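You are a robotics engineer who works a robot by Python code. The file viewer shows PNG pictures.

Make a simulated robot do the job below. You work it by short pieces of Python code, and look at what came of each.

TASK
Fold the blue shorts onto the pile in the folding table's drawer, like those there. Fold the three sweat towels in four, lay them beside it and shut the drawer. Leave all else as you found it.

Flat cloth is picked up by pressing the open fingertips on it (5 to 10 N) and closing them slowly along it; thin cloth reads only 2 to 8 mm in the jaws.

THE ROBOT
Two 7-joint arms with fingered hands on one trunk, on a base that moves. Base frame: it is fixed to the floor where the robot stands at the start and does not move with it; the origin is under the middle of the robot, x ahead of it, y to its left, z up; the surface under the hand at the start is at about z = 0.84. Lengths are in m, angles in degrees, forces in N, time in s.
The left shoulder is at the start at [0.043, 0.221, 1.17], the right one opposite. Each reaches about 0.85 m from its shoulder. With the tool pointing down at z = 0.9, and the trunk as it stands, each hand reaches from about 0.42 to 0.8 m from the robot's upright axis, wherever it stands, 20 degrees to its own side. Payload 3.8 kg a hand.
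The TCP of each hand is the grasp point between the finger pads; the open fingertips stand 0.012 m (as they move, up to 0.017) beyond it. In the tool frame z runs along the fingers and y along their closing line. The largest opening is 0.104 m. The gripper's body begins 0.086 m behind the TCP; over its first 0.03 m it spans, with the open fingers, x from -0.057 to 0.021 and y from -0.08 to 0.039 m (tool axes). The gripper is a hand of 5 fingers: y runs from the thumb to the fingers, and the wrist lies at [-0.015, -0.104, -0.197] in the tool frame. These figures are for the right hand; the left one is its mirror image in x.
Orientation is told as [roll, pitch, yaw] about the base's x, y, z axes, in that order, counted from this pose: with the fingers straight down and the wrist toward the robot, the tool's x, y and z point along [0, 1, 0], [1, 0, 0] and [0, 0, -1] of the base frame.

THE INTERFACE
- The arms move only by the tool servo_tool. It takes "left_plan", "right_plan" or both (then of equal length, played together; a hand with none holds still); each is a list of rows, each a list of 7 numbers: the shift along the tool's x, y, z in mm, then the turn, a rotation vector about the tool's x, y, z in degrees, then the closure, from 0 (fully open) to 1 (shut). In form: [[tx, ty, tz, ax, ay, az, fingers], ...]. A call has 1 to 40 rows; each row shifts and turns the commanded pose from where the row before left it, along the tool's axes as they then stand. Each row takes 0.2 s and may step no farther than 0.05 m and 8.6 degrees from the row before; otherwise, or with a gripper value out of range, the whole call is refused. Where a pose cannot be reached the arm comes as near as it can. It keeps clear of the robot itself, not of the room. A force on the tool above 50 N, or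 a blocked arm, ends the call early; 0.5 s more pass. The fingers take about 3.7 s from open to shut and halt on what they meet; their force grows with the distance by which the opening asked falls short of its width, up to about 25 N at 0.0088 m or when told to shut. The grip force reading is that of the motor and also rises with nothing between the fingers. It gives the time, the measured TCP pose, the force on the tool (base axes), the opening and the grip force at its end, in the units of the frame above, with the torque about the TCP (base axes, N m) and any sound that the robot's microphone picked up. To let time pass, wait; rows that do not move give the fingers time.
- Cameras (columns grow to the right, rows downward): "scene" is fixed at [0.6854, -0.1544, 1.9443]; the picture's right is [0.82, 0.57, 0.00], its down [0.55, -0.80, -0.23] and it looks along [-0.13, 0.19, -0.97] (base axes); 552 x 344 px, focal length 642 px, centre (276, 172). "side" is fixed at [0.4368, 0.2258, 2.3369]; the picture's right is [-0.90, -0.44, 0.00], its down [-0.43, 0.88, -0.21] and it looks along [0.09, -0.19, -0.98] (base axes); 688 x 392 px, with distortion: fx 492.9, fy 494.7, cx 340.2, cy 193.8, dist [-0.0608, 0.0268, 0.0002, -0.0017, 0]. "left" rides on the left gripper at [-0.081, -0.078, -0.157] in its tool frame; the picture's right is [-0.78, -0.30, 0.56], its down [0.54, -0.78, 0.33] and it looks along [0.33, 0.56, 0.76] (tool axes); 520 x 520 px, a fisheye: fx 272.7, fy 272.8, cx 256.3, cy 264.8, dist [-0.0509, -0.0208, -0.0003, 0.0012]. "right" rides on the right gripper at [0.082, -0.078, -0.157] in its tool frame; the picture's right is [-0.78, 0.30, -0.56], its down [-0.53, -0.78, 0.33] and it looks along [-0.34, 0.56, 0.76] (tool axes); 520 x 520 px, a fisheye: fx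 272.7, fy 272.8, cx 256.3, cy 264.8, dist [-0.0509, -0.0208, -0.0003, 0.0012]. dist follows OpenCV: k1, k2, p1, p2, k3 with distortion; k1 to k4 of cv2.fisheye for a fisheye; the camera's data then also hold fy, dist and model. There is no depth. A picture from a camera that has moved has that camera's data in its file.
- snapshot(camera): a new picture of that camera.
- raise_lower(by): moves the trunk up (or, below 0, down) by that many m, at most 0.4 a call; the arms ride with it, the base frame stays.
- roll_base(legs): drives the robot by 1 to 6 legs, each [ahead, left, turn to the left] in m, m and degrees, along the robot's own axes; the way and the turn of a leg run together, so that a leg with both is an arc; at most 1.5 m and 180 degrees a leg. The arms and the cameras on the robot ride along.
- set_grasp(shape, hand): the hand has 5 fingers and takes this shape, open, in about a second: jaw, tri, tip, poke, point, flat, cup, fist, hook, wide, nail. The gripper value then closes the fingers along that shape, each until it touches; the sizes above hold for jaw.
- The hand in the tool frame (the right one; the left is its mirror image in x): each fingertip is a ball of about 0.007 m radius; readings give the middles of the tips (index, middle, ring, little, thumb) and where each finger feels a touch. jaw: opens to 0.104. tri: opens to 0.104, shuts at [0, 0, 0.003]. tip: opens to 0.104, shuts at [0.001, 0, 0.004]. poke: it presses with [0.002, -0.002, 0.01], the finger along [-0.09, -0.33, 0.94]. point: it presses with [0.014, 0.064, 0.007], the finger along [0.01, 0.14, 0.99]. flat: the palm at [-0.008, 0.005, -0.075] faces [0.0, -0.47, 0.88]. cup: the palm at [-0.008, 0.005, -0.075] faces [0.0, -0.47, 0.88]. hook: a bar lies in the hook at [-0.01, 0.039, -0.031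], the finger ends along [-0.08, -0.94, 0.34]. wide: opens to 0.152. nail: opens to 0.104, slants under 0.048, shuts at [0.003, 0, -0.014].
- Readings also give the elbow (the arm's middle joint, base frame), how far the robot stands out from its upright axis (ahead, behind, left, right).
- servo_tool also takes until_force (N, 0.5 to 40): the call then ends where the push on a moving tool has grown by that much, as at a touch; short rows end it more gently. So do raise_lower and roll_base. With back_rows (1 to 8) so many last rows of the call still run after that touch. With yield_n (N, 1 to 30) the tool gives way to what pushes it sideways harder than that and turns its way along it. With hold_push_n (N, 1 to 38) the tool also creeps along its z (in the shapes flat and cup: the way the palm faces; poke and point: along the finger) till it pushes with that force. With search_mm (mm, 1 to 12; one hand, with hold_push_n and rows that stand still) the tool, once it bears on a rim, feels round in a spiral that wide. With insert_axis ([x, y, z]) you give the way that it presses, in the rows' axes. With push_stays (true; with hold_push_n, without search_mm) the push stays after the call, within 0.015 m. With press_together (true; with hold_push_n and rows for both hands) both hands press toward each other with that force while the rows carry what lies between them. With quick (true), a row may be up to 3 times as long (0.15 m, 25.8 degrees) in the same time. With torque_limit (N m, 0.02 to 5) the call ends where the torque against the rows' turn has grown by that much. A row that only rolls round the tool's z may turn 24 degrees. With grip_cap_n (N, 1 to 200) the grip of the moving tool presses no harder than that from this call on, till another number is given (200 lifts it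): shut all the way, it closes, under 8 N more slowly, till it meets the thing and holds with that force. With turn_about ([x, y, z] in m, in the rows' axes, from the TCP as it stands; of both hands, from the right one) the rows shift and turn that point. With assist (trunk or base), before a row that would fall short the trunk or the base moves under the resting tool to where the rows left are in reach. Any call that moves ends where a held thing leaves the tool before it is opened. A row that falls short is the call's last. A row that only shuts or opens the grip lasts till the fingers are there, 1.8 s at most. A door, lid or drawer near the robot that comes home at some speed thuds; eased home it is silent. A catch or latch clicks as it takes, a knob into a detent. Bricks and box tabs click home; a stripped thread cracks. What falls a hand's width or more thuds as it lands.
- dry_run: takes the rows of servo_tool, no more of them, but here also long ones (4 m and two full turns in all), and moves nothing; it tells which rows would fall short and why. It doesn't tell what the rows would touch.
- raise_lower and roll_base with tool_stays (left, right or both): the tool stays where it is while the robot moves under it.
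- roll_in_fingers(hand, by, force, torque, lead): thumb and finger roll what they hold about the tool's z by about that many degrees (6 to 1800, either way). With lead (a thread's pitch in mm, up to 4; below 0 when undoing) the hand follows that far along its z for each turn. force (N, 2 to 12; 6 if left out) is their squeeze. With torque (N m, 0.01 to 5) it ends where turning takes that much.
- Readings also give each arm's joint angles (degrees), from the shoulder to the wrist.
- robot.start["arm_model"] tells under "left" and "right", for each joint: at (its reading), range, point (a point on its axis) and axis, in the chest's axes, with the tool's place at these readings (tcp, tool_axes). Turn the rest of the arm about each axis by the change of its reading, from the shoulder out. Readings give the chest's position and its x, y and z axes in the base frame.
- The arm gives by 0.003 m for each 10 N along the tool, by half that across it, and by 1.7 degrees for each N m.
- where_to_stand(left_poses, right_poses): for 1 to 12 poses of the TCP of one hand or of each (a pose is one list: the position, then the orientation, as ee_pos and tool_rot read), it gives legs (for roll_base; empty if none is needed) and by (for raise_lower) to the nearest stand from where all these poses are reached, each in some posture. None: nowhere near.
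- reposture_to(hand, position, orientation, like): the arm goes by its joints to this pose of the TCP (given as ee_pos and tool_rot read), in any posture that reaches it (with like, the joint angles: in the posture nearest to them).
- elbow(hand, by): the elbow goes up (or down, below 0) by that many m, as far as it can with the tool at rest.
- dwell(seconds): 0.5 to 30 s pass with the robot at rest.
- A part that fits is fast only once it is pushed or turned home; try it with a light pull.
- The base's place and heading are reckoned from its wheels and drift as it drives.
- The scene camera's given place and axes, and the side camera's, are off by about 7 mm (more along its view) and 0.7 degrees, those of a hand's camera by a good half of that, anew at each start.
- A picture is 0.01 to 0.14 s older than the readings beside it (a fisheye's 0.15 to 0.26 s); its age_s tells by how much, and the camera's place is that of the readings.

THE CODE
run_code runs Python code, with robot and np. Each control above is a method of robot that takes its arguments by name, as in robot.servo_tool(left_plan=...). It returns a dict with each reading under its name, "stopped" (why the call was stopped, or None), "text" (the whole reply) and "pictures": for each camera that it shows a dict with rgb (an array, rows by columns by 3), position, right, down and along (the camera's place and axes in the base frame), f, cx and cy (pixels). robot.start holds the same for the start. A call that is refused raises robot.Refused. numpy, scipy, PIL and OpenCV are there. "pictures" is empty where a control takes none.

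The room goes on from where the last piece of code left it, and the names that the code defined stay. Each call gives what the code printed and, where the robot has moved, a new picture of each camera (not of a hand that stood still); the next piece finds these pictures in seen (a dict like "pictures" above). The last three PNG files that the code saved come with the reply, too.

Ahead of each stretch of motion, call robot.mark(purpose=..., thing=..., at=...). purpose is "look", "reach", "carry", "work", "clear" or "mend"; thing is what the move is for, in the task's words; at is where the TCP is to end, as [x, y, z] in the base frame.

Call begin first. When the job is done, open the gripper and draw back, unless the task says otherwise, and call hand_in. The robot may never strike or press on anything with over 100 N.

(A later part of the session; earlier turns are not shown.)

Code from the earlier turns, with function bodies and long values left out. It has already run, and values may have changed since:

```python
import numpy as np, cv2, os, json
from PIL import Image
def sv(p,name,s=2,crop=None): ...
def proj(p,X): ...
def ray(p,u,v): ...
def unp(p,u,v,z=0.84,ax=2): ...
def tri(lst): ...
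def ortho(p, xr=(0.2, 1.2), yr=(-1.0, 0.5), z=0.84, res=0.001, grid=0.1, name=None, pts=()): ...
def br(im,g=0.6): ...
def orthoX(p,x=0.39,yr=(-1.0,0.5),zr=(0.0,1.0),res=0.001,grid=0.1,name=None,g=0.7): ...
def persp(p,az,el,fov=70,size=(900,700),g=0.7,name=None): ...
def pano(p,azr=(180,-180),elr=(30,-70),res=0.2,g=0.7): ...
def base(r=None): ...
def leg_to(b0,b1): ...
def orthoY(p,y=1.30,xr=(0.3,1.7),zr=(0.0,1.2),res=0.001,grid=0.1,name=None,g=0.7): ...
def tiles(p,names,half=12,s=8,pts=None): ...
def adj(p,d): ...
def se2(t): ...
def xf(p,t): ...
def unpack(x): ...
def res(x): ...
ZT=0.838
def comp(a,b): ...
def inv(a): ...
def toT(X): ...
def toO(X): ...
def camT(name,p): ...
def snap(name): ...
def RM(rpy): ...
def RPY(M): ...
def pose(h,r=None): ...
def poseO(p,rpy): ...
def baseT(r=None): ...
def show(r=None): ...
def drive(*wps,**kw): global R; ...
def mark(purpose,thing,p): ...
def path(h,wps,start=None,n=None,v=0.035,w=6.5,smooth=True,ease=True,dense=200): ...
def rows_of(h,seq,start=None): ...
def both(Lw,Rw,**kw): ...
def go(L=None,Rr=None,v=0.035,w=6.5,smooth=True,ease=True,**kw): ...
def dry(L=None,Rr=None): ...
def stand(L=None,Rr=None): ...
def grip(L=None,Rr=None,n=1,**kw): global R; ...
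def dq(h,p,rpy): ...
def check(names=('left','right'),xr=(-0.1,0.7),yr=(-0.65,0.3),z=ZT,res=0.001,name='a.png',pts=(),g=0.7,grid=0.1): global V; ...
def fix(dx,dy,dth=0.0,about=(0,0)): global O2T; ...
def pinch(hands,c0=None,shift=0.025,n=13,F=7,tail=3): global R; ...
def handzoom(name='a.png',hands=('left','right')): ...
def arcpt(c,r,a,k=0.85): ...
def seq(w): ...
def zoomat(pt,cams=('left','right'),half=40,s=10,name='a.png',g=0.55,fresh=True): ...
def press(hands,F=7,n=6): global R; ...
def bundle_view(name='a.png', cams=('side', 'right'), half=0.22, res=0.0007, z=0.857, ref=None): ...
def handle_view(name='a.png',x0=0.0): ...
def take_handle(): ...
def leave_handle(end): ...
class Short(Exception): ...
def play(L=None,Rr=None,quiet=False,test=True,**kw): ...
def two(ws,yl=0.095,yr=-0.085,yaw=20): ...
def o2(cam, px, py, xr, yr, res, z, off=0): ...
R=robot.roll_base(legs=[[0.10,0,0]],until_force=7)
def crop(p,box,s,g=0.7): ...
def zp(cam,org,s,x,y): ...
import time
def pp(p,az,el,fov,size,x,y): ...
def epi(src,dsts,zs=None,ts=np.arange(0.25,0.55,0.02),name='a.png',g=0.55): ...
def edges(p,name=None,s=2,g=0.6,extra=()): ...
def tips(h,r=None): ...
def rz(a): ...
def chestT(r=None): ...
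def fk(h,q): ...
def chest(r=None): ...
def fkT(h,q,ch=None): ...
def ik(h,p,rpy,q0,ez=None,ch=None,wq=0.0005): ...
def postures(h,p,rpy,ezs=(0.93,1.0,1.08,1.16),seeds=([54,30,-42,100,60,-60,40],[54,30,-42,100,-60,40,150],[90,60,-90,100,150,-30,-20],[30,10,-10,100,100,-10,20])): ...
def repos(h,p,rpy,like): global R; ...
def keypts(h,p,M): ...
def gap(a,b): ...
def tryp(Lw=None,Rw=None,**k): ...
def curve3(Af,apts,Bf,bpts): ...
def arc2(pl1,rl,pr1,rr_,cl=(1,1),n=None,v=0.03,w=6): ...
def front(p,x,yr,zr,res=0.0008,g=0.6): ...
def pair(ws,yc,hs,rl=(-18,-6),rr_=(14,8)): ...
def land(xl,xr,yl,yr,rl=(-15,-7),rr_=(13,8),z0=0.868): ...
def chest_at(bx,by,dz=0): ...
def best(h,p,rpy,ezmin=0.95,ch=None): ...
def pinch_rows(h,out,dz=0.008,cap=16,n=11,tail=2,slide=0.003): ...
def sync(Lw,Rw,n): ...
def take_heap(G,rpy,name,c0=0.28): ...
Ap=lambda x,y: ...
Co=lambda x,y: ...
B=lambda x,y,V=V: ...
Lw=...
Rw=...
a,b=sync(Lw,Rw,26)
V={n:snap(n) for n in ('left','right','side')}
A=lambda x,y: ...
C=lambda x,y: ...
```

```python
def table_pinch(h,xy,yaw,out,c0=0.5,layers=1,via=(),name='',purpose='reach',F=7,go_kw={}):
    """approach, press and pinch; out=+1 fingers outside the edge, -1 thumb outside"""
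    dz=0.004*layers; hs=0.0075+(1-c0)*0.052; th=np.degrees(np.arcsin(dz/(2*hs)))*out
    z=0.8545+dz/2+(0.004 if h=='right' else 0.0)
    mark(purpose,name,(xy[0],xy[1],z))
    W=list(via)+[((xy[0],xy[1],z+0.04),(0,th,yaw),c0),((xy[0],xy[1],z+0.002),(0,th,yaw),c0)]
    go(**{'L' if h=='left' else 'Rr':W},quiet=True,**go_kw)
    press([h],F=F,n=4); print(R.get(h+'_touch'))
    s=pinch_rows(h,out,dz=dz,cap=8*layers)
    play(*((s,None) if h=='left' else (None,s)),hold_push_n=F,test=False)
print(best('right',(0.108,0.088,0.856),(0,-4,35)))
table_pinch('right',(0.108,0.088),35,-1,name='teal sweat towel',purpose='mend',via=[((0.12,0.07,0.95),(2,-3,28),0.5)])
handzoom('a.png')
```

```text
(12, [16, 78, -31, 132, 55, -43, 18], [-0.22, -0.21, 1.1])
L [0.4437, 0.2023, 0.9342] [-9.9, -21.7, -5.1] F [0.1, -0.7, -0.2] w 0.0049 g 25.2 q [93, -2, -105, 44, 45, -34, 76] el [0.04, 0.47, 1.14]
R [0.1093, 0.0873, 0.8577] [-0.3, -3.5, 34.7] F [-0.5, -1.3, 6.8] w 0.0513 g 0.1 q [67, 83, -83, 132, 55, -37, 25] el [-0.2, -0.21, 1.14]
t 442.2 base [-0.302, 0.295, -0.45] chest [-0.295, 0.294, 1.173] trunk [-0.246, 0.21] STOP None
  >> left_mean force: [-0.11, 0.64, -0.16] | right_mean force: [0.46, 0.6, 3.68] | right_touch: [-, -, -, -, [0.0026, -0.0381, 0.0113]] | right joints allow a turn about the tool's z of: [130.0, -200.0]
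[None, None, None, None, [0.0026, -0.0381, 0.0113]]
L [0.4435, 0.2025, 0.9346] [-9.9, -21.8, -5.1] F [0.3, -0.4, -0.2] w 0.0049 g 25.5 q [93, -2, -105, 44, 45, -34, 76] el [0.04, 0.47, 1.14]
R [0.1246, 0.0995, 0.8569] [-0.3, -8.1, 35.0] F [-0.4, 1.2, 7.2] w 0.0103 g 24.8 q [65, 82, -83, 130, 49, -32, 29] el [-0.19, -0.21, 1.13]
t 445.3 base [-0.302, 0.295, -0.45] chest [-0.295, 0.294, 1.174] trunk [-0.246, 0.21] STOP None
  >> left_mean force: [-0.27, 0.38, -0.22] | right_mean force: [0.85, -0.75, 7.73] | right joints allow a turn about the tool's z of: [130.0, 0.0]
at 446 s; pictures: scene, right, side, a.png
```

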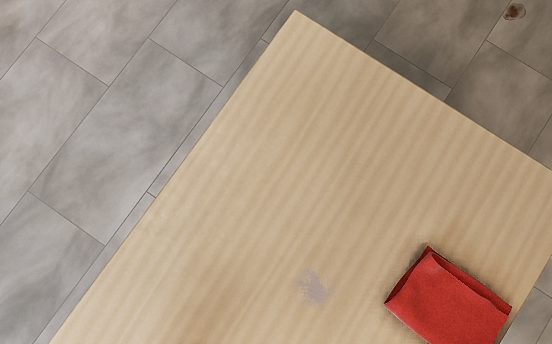

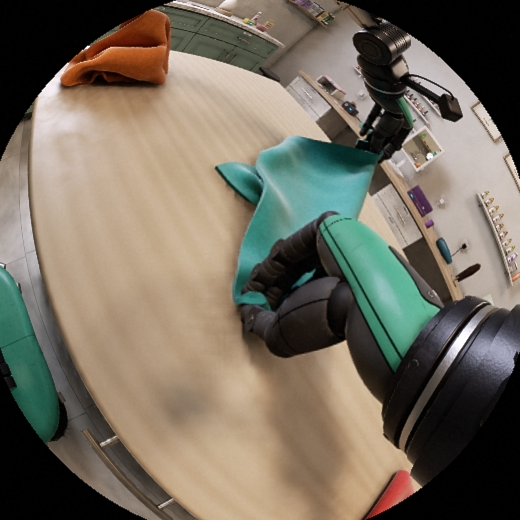

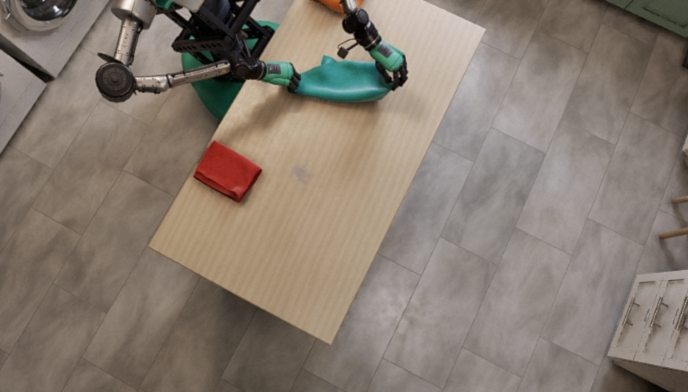

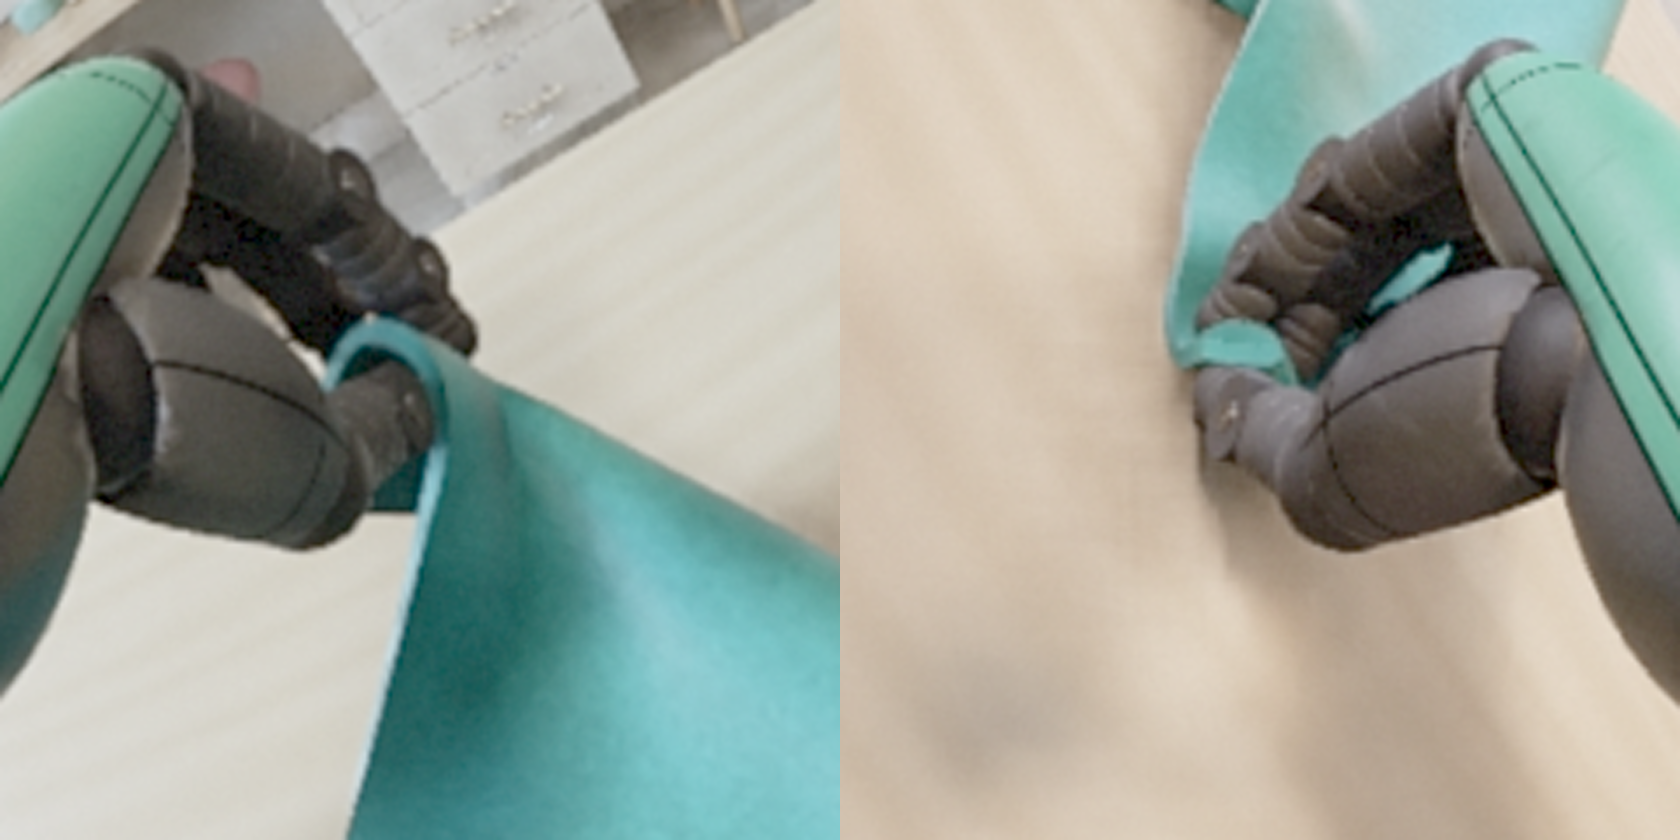

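```python
Lw=[((0.42,0.23,1.0),(-12,-20,-8),1),((0.34,0.29,1.08),(-16,-16,-10),1),((0.21,0.335,1.105),(-20,-12,-12),1)]
Rw=[((0.125,0.055,0.97),(0,-6,40),1),((0.15,0.005,1.075),(3,-6,47),1),((0.21,-0.015,1.105),(5,-8,52),1)]
a,b=sync(Lw,Rw,17); print(gap(a,b))
mark('mend','teal sweat towel',b[-1][0])
play(a,b)
time.sleep(1)
V={n:snap(n) for n in ('left','right','side')}
```

```text
([0.21, 0.21, 0.21, 0.21, 0.21, 0.21, 0.22, 0.23, 0.24, 0.26, 0.27, 0.29, 0.31, 0.32, 0.34, 0.34, 0.35], [0.34, 0.34, 0.34, 0.34, 0.34, 0.34, 0.34, 0.34, 0.34, 0.34, 0.34, 0.34, 0.34, 0.34, 0.34, 0.35, 0.35])
L [0.2107, 0.3336, 1.1043] [-19.8, -12.3, -11.7] F [0.4, -0.7, -0.4] w 0.0049 g 25.1 q [116, 53, -96, 120, 70, -52, 72] el [-0.07, 0.73, 1.23]
R [0.2105, -0.0157, 1.1013] [4.9, -7.7, 51.5] F [-0.2, 0.6, -0.5] w 0.0049 g 24.7 q [89, 74, -62, 92, 116, -75, -32] el [-0.15, -0.2, 1.17]
t 449.6 base [-0.302, 0.295, -0.45] chest [-0.295, 0.294, 1.175] trunk [-0.246, 0.21] STOP None
  >> left joints allow a turn about the tool's z of: [200.0, -130.0] | right joints allow a turn about the tool's z of: [200.0, -70.0]
at 451 s; pictures: scene, right, left, side
```

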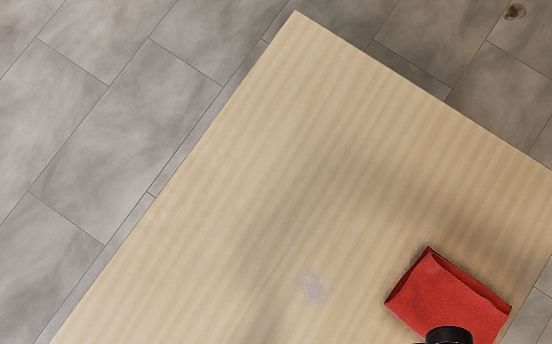

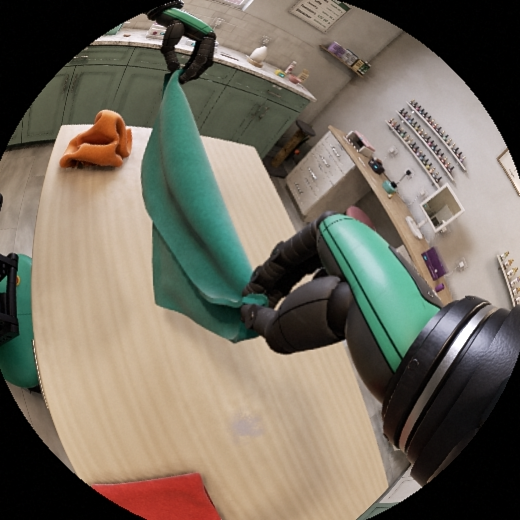

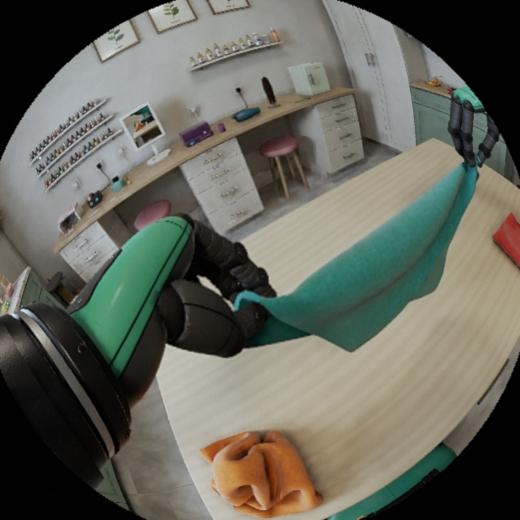

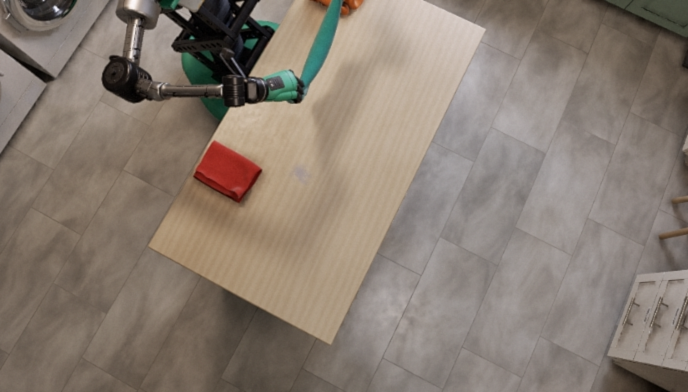

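```python
Lw=[((0.215,0.335,1.04),(-20,-12,-12),1),((0.315,0.335,0.965),(-16,-14,-12),1),((0.41,0.335,0.885),(-12,-15,-12),1)]
Rw=[((0.215,-0.015,1.04),(5,-10,48),1),((0.31,-0.015,0.965),(5,-15,38),1),((0.40,-0.015,0.878),(5,-20,30),1)]
a,b=sync(Lw,Rw,16)
Rw2=seq([((0.40,-0.015,0.876),(5,-20,30),0.93),((0.40,-0.016,0.876),(5,-19,30),0.86),((0.399,-0.019,0.877),(5,-18,30),0.79),((0.397,-0.025,0.88),(5,-16,29),0.72),((0.393,-0.035,0.888),(5,-14,28),0.66),((0.385,-0.042,0.905),(5,-12,26),0.6),((0.37,-0.04,0.928),(4,-10,23),0.55),((0.345,-0.02,0.95),(3,-8,19),0.5),((0.315,0.01,0.965),(2,-6,15),0.5),((0.285,0.045,0.97),(1,-5,12),0.5),((0.262,0.075,0.97),(0,-4,10),0.5),((0.25,0.09,0.97),(0,-4,10),0.5)])
a=a+a[-1:]*len(Rw2); b=b+Rw2
mark('mend','teal sweat towel',b[15][0])
play(a,b)
check(('side','left','right'),xr=(0.05,0.5),yr=(-0.08,0.40),z=ZT+0.005,res=0.0008,name='a.png',grid=0.05)
```

```text
L [0.4088, 0.3342, 0.8844] [-12.0, -14.9, -12.4] F [0.1, -0.5, -0.2] w 0.0049 g 25.0 q [92, 24, -107, 66, 58, -24, 59] el [0.02, 0.61, 1.14]
R [0.2492, 0.0903, 0.97] [0.2, -4.2, 10.1] F [-0.1, -0.2, -0.1] w 0.0498 g 0.1 q [92, 63, -87, 113, 59, -59, 47] el [-0.1, -0.18, 1.16]
t 456.9 base [-0.302, 0.295, -0.45] chest [-0.295, 0.294, 1.175] trunk [-0.246, 0.21] STOP None
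  >> left joints allow a turn about the tool's z of: [0.0, -80.0] | right joints allow a turn about the tool's z of: [140.0, -190.0]
at 457 s; pictures: scene, right, left, side, a.png
```

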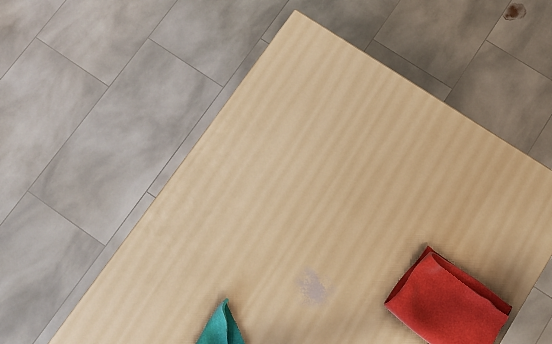

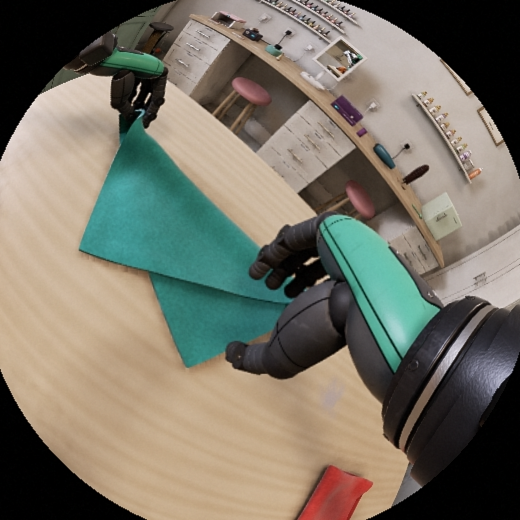

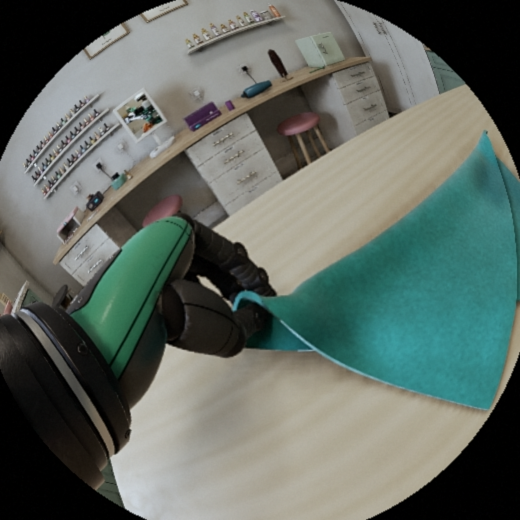

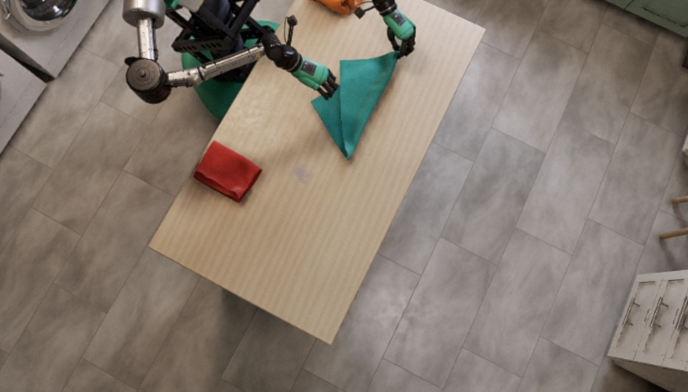

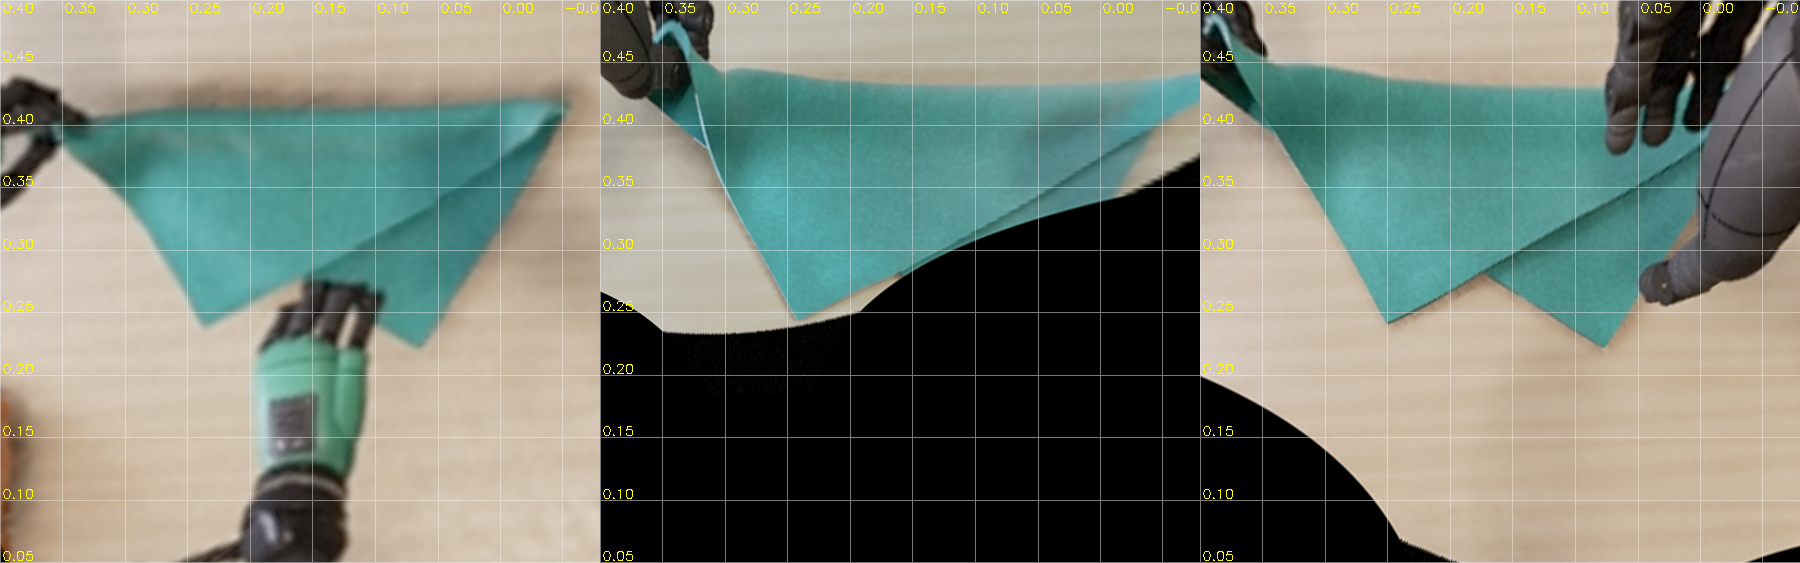

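```python
pl=pose('left')[0]
for lr in [(-12,-15,-12),(-35,-12,-28),(-42,-10,-30)]:
    for yw in (-22,-10):
        kl=keypts('left',pl,RM(lr)); kr=keypts('right',np.array([0.262,0.243,0.857]),RM((0,-6,yw)))
        print(lr,yw,np.linalg.norm(kl[:,None]-kr[None],axis=2).min().round(3),kl[0].round(2),kl[2].round(2),kr[0].round(2))
    print(dq('left',pl+[0,0,0.005],lr))
print(dq('right',(0.251,0.247,0.857),(0,-4,-18)))
```

```text
(-12, -15, -12) -22 0.073 [0.28 0.31 1.03] [0.27 0.42 1.04] [0.21 0.35 1.  ]
(-12, -15, -12) -10 0.095 [0.28 0.31 1.03] [0.27 0.42 1.04] [0.18 0.34 1.  ]
every row is in reach
(-35, -12, -28) -22 0.131 [0.32 0.41 1.04] [0.35 0.51 1.01] [0.21 0.35 1.  ]
(-35, -12, -28) -10 0.156 [0.32 0.41 1.04] [0.35 0.51 1.01] [0.18 0.34 1.  ]
every row is in reach
(-42, -10, -30) -22 0.155 [0.34 0.43 1.04] [0.37 0.52 1.  ] [0.21 0.35 1.  ]
(-42, -10, -30) -10 0.163 [0.34 0.43 1.04] [0.37 0.52 1.  ] [0.18 0.34 1.  ]
left hand would fall short: row 1 (row 1: the arm is stretched; short by 0.002 m and 7.0 degrees; the last pose is in reach with the trunk moved by -0.15 m; with assist the robot looks for a place from which the rows are in reach)
every row is in reach
at 457 s; pictures: scene, side
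```

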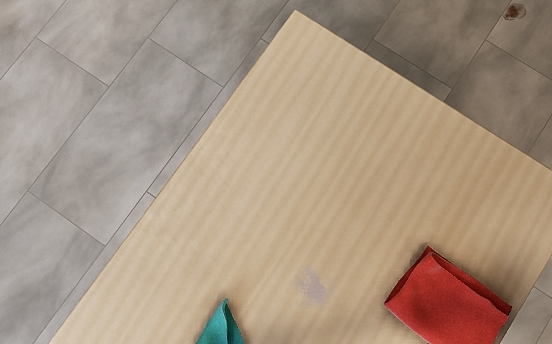

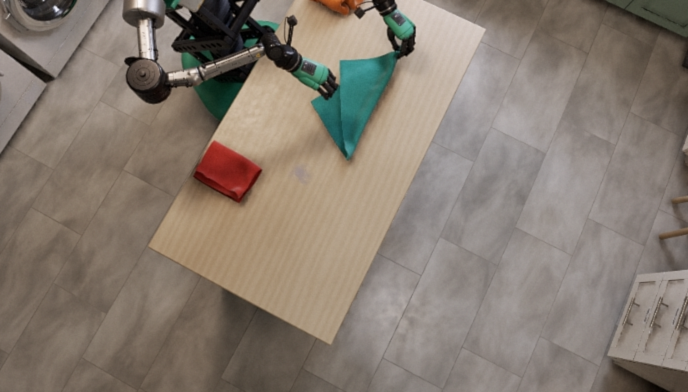

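```python
mark('reach','teal sweat towel',(0.251,0.246,0.86))
go([(pl+[0,0,0.004],(-33,-12,-26),1)],[((0.25,0.21,0.935),(0,-4,-10),0.5),((0.251,0.246,0.89),(0,-3.4,-16),0.5),((0.251,0.246,0.861),(0,-3.4,-16),0.5)],v=0.03,quiet=True)
press(['right'],F=7,n=4); print(R.get('right_touch'))
play(None,pinch_rows('right',-1,dz=0.004,cap=8,slide=0.0),hold_push_n=7,test=False)
handzoom('a.png')
```

```text
L [0.4085, 0.3348, 0.8886] [-33.1, -12.0, -25.9] F [0.2, -0.6, -0.1] w 0.0049 g 24.7 q [78, 15, -74, 32, 124, -44, -30] el [0.02, 0.56, 1.08]
R [0.2513, 0.2459, 0.8571] [0.0, -2.9, -15.9] F [-1.0, -0.8, 7.4] w 0.0517 g 0.0 q [84, 27, -94, 98, 37, -82, 94] el [0.01, -0.03, 1.1]
t 460.4 base [-0.302, 0.295, -0.45] chest [-0.295, 0.294, 1.174] trunk [-0.246, 0.21] STOP None
  >> left_mean force: [-0.14, 0.51, -0.11] | right_mean force: [0.55, 0.36, 4.27] | right_touch: [-, -, -, -, [0.0032, -0.0387, 0.0116]] | right joints allow a turn about the tool's z of: [110.0, -160.0]
[None, None, None, None, [0.0032, -0.0387, 0.0116]]
L [0.4084, 0.3346, 0.8891] [-33.1, -12.1, -25.9] F [0.2, -0.5, -0.3] w 0.0049 g 24.2 q [78, 15, -74, 32, 124, -44, -30] el [0.02, 0.56, 1.08]
R [0.2723, 0.2404, 0.8551] [0.0, -8.5, -15.9] F [-1.5, -1.3, 8.0] w 0.0057 g 25.3 q [83, 26, -96, 96, 30, -80, 95] el [0.01, -0.03, 1.1]
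t 463.5 base [-0.302, 0.295, -0.45] chest [-0.296, 0.294, 1.174] trunk [-0.246, 0.21] STOP None
  >> left_mean force: [-0.16, 0.52, -0.22] | right_mean force: [1.74, 0.86, 7.64] | right joints allow a turn about the tool's z of: [110.0, -70.0]
at 464 s; pictures: scene, right, left, side, a.png
```

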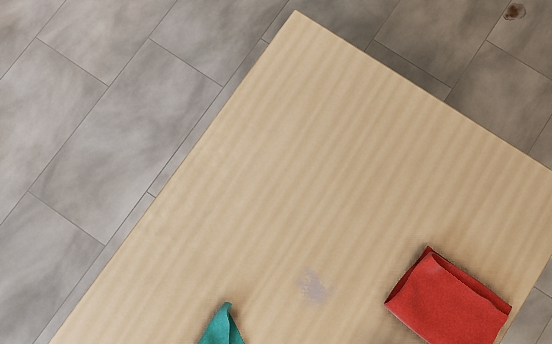

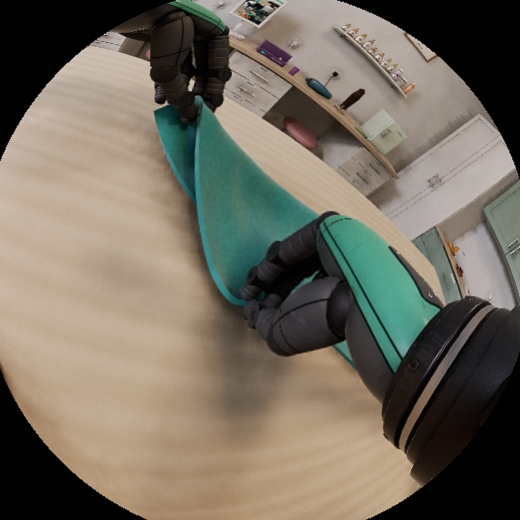

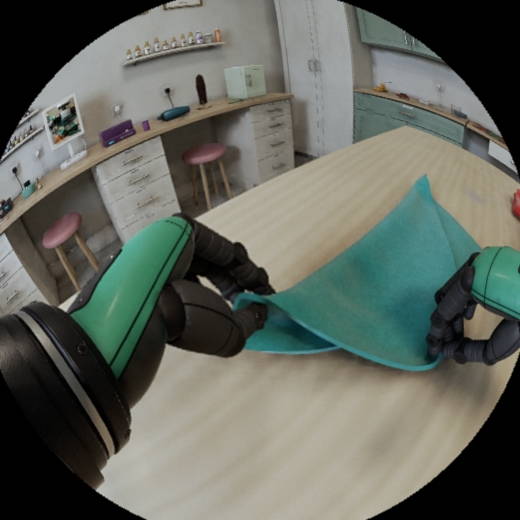

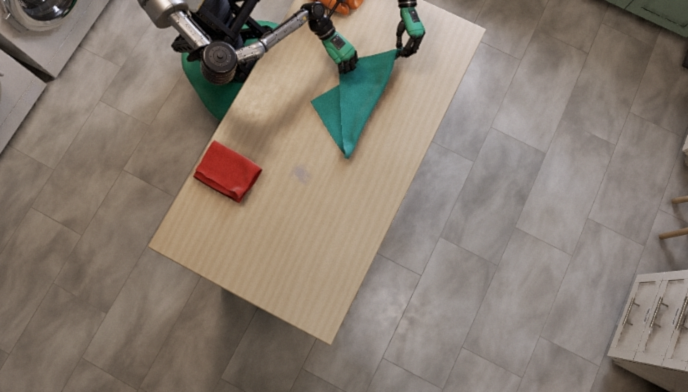

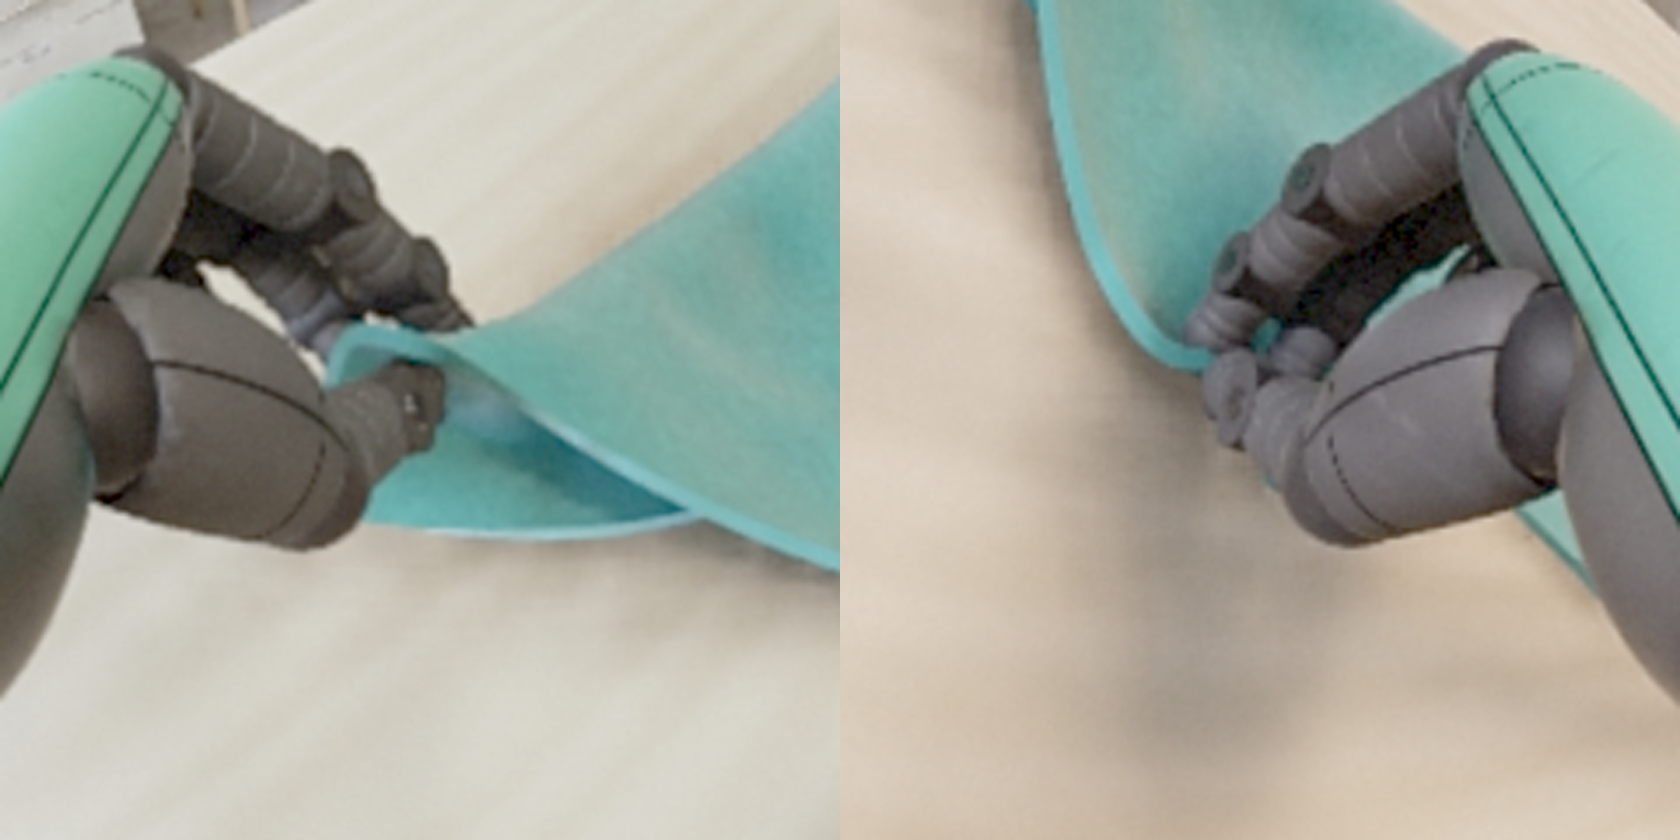

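```python
import inspect
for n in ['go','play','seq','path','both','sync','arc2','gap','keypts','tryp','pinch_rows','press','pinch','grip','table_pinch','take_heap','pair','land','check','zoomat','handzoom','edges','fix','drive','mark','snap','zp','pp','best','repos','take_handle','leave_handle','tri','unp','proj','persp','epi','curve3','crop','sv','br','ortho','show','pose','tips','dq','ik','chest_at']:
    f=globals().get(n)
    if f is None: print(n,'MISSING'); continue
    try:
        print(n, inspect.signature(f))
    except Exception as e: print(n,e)
show()
```

```text
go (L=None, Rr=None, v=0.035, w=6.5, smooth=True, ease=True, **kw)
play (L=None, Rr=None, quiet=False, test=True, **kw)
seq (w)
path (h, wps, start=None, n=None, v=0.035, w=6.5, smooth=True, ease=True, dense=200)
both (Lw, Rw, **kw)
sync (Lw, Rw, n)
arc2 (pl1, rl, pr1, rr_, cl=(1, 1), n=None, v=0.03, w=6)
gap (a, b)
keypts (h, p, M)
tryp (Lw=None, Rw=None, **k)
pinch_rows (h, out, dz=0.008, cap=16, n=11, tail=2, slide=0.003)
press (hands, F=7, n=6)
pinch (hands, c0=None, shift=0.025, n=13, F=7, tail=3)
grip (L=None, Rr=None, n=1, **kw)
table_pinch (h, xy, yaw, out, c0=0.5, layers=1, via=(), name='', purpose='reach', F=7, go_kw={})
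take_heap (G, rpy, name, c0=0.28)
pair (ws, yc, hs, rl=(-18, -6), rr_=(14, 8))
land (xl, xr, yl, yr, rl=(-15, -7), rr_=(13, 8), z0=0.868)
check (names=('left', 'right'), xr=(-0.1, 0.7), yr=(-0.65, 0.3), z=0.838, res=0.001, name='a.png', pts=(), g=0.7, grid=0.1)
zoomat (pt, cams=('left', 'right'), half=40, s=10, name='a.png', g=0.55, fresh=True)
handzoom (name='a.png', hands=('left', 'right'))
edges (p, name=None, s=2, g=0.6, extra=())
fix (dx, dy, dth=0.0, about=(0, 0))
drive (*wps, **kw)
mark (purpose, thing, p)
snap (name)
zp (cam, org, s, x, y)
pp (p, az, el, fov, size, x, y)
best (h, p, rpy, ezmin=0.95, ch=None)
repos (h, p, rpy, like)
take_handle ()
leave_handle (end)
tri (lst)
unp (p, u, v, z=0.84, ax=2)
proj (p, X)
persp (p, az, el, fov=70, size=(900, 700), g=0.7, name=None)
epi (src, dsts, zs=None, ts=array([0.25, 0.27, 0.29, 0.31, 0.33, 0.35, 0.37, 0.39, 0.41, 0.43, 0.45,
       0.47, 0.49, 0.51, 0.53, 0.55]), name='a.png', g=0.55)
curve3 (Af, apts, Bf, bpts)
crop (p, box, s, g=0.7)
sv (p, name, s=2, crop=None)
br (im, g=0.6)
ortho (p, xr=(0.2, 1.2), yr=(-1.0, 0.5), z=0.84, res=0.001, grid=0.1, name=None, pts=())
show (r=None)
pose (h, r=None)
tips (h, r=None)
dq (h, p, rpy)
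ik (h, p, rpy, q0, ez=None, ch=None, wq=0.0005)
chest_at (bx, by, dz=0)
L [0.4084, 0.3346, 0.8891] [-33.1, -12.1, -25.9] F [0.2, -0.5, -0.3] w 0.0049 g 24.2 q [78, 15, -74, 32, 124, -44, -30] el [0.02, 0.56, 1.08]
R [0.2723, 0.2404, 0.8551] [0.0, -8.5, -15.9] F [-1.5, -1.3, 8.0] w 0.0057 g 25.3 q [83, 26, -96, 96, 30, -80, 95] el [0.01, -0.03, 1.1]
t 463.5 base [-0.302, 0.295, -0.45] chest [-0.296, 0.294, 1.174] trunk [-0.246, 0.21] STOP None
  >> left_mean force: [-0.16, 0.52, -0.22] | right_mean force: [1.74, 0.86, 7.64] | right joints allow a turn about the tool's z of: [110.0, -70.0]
at 464 s; pictures: none, as the robot has not moved
```

```python
import dis
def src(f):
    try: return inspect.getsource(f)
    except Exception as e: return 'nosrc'
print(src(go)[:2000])
print(go.__doc__, path.__doc__, sync.__doc__, arc2.__doc__, pair.__doc__, land.__doc__, table_pinch.__doc__, pinch_rows.__doc__, check.__doc__, zoomat.__doc__)
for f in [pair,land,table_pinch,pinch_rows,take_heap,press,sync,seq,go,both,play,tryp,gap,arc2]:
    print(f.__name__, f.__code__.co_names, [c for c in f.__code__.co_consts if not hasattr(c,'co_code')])
V={n:snap(n) for n in ['left','right','side','scene']}
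handzoom('a.png')
sv(V['side'],'b.png',2)
sv(V['right'],'c.png',2)
```

```text
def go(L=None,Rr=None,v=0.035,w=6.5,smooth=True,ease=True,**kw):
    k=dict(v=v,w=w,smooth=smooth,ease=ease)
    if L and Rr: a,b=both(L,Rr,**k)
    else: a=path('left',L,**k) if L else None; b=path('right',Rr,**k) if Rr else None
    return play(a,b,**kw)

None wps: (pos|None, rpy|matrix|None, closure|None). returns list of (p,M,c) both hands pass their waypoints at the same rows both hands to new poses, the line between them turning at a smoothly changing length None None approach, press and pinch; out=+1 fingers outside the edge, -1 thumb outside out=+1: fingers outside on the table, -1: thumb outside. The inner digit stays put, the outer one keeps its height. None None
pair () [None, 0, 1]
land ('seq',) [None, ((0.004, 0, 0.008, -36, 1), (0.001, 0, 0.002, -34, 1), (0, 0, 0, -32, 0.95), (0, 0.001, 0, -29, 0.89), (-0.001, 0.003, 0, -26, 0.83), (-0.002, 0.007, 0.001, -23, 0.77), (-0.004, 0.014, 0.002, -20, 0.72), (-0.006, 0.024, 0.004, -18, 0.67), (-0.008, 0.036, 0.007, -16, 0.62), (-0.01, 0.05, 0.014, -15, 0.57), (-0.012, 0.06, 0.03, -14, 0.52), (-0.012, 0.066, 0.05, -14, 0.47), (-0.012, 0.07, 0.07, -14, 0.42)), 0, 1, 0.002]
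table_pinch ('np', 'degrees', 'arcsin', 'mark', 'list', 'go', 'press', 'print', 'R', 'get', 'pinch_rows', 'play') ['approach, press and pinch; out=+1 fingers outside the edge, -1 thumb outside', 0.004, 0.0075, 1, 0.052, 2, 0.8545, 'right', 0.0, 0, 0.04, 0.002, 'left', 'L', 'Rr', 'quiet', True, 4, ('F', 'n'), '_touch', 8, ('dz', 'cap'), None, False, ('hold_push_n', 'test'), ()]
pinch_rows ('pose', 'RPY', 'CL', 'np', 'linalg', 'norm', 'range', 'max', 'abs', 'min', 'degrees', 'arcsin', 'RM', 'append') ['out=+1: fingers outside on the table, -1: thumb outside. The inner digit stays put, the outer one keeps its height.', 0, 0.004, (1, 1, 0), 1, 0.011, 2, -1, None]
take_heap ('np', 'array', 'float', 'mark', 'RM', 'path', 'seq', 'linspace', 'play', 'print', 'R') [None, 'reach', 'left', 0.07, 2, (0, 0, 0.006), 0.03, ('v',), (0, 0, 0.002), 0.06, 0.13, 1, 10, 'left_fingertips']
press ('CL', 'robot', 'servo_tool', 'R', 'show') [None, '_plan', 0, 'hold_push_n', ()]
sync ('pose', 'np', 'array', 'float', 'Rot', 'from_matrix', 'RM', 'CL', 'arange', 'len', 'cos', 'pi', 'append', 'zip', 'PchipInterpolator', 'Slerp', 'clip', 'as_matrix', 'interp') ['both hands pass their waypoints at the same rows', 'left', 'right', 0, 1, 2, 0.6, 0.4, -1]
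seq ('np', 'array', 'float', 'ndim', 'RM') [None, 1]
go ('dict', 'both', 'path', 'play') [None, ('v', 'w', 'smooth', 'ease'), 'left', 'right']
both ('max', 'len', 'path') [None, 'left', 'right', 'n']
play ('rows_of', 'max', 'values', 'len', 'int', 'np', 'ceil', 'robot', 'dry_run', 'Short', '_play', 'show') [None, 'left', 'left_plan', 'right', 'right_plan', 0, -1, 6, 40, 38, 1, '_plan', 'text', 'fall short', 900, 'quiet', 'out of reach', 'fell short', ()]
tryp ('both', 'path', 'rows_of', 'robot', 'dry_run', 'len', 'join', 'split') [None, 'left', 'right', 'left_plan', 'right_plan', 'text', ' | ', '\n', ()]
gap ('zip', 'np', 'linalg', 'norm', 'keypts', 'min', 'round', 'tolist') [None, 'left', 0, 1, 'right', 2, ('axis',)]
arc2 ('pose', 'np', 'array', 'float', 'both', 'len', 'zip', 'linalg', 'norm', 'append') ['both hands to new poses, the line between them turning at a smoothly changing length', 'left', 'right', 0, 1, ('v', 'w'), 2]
at 464 s; pictures: a.png, b.png, c.png
```

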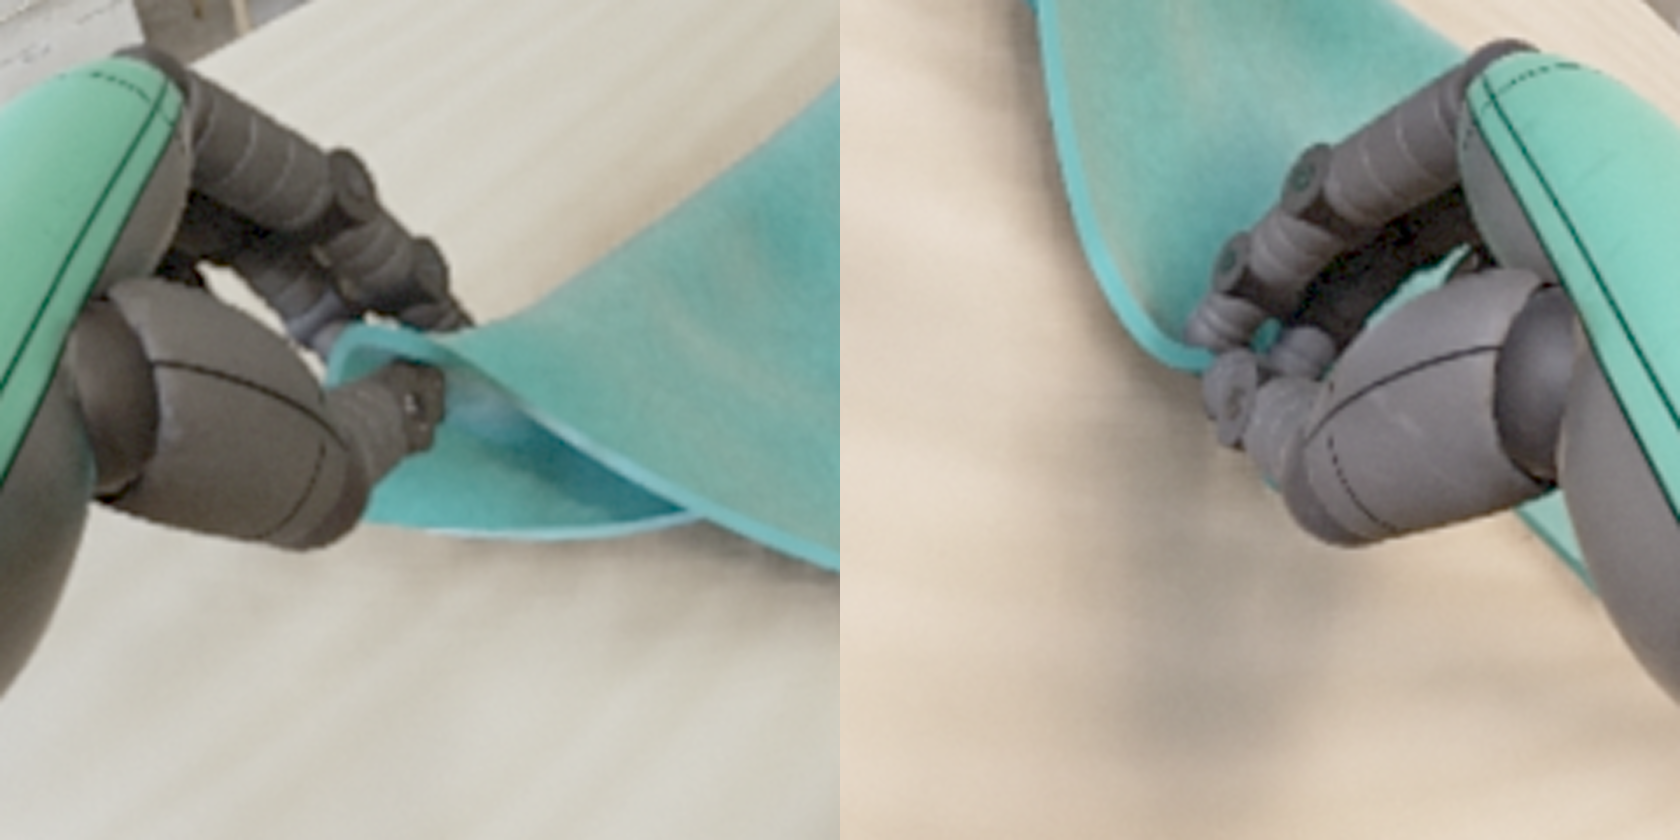

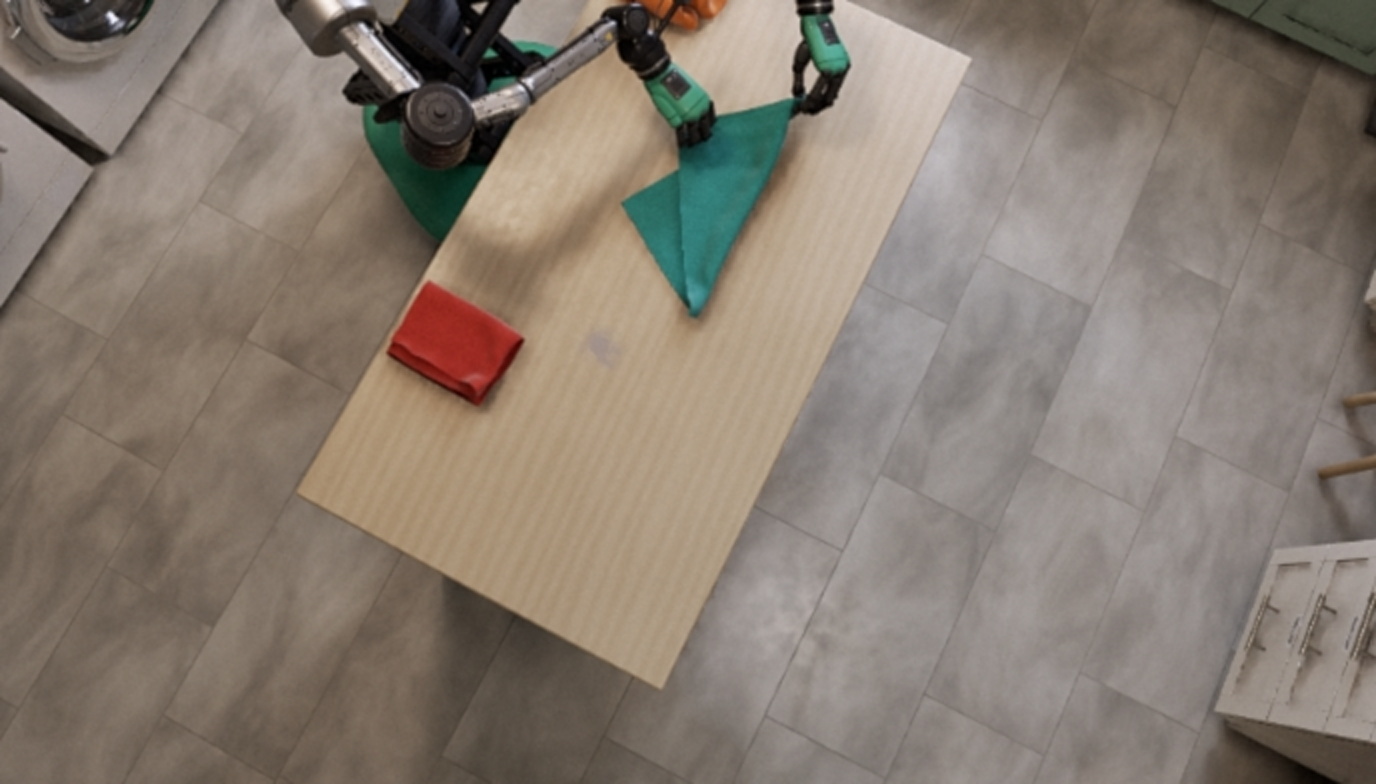

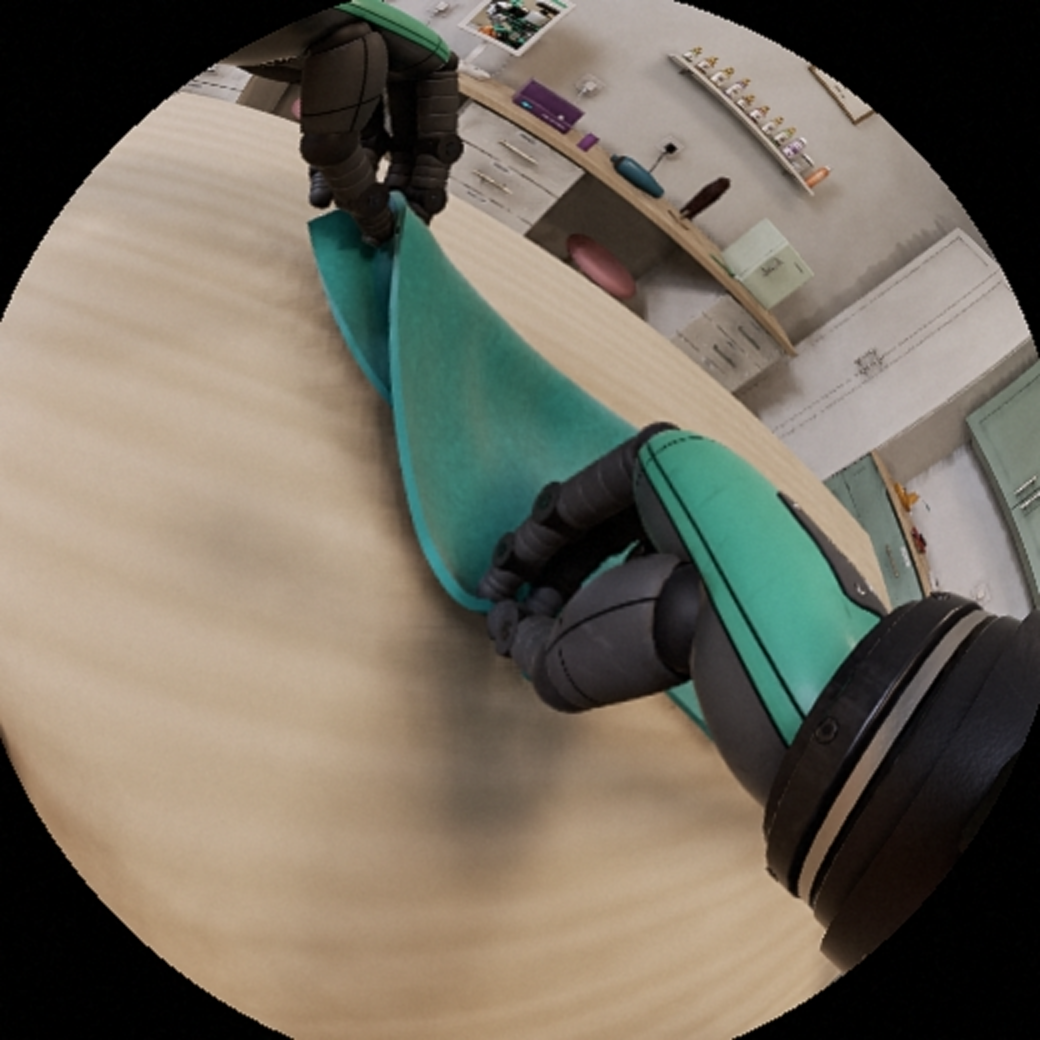

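```python
mark('work','teal sweat towel',(0.27,0.225,0.96))
pl,_=pose('left'); pr,_=pose('right')
Lw=[((0.405,0.337,0.90),(-33,-12,-26),1),((0.395,0.342,0.925),(-32,-13,-24),1),((0.378,0.352,0.965),(-30,-14,-21),1)]
Rw=[((0.2723,0.240,0.867),(0,-9,-16),1),((0.271,0.238,0.90),(1,-10,-14),1),((0.266,0.232,0.955),(3,-12,-10),1)]
a,b=sync(Lw,Rw,9); print(gap(a,b))
play(a,b)
V={n:snap(n) for n in ['left','right','side']}
handzoom('a.png')
```

```text
([0.14, 0.14, 0.13, 0.13, 0.13, 0.13, 0.13, 0.13, 0.13], [0.17, 0.17, 0.17, 0.17, 0.16, 0.16, 0.16, 0.16, 0.16])
L [0.3846, 0.3484, 0.9504] [-30.4, -13.6, -22.0] F [0.0, -0.2, -0.2] w 0.0049 g 25.6 q [86, 33, -86, 64, 115, -32, -4] el [0.0, 0.65, 1.12]
R [0.2678, 0.2342, 0.9322] [2.3, -11.0, -11.3] F [-0.4, -0.4, 0.3] w 0.0 g 25.0 q [89, 33, -92, 106, 34, -81, 90] el [0.0, -0.06, 1.13]
t 465.6 base [-0.302, 0.295, -0.45] chest [-0.295, 0.294, 1.174] trunk [-0.246, 0.21] STOP stopped in row 8 (right hand): the held thing left the tool; the commanded pose is now the measured one
  >> left joints allow a turn about the tool's z of: [40.0, -100.0] | right joints allow a turn about the tool's z of: [110.0, -220.0] | stopped in row 8 (right hand): the held thing left the tool; the commanded pose is now the measured one
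at 466 s; pictures: scene, right, left, side, a.png
```

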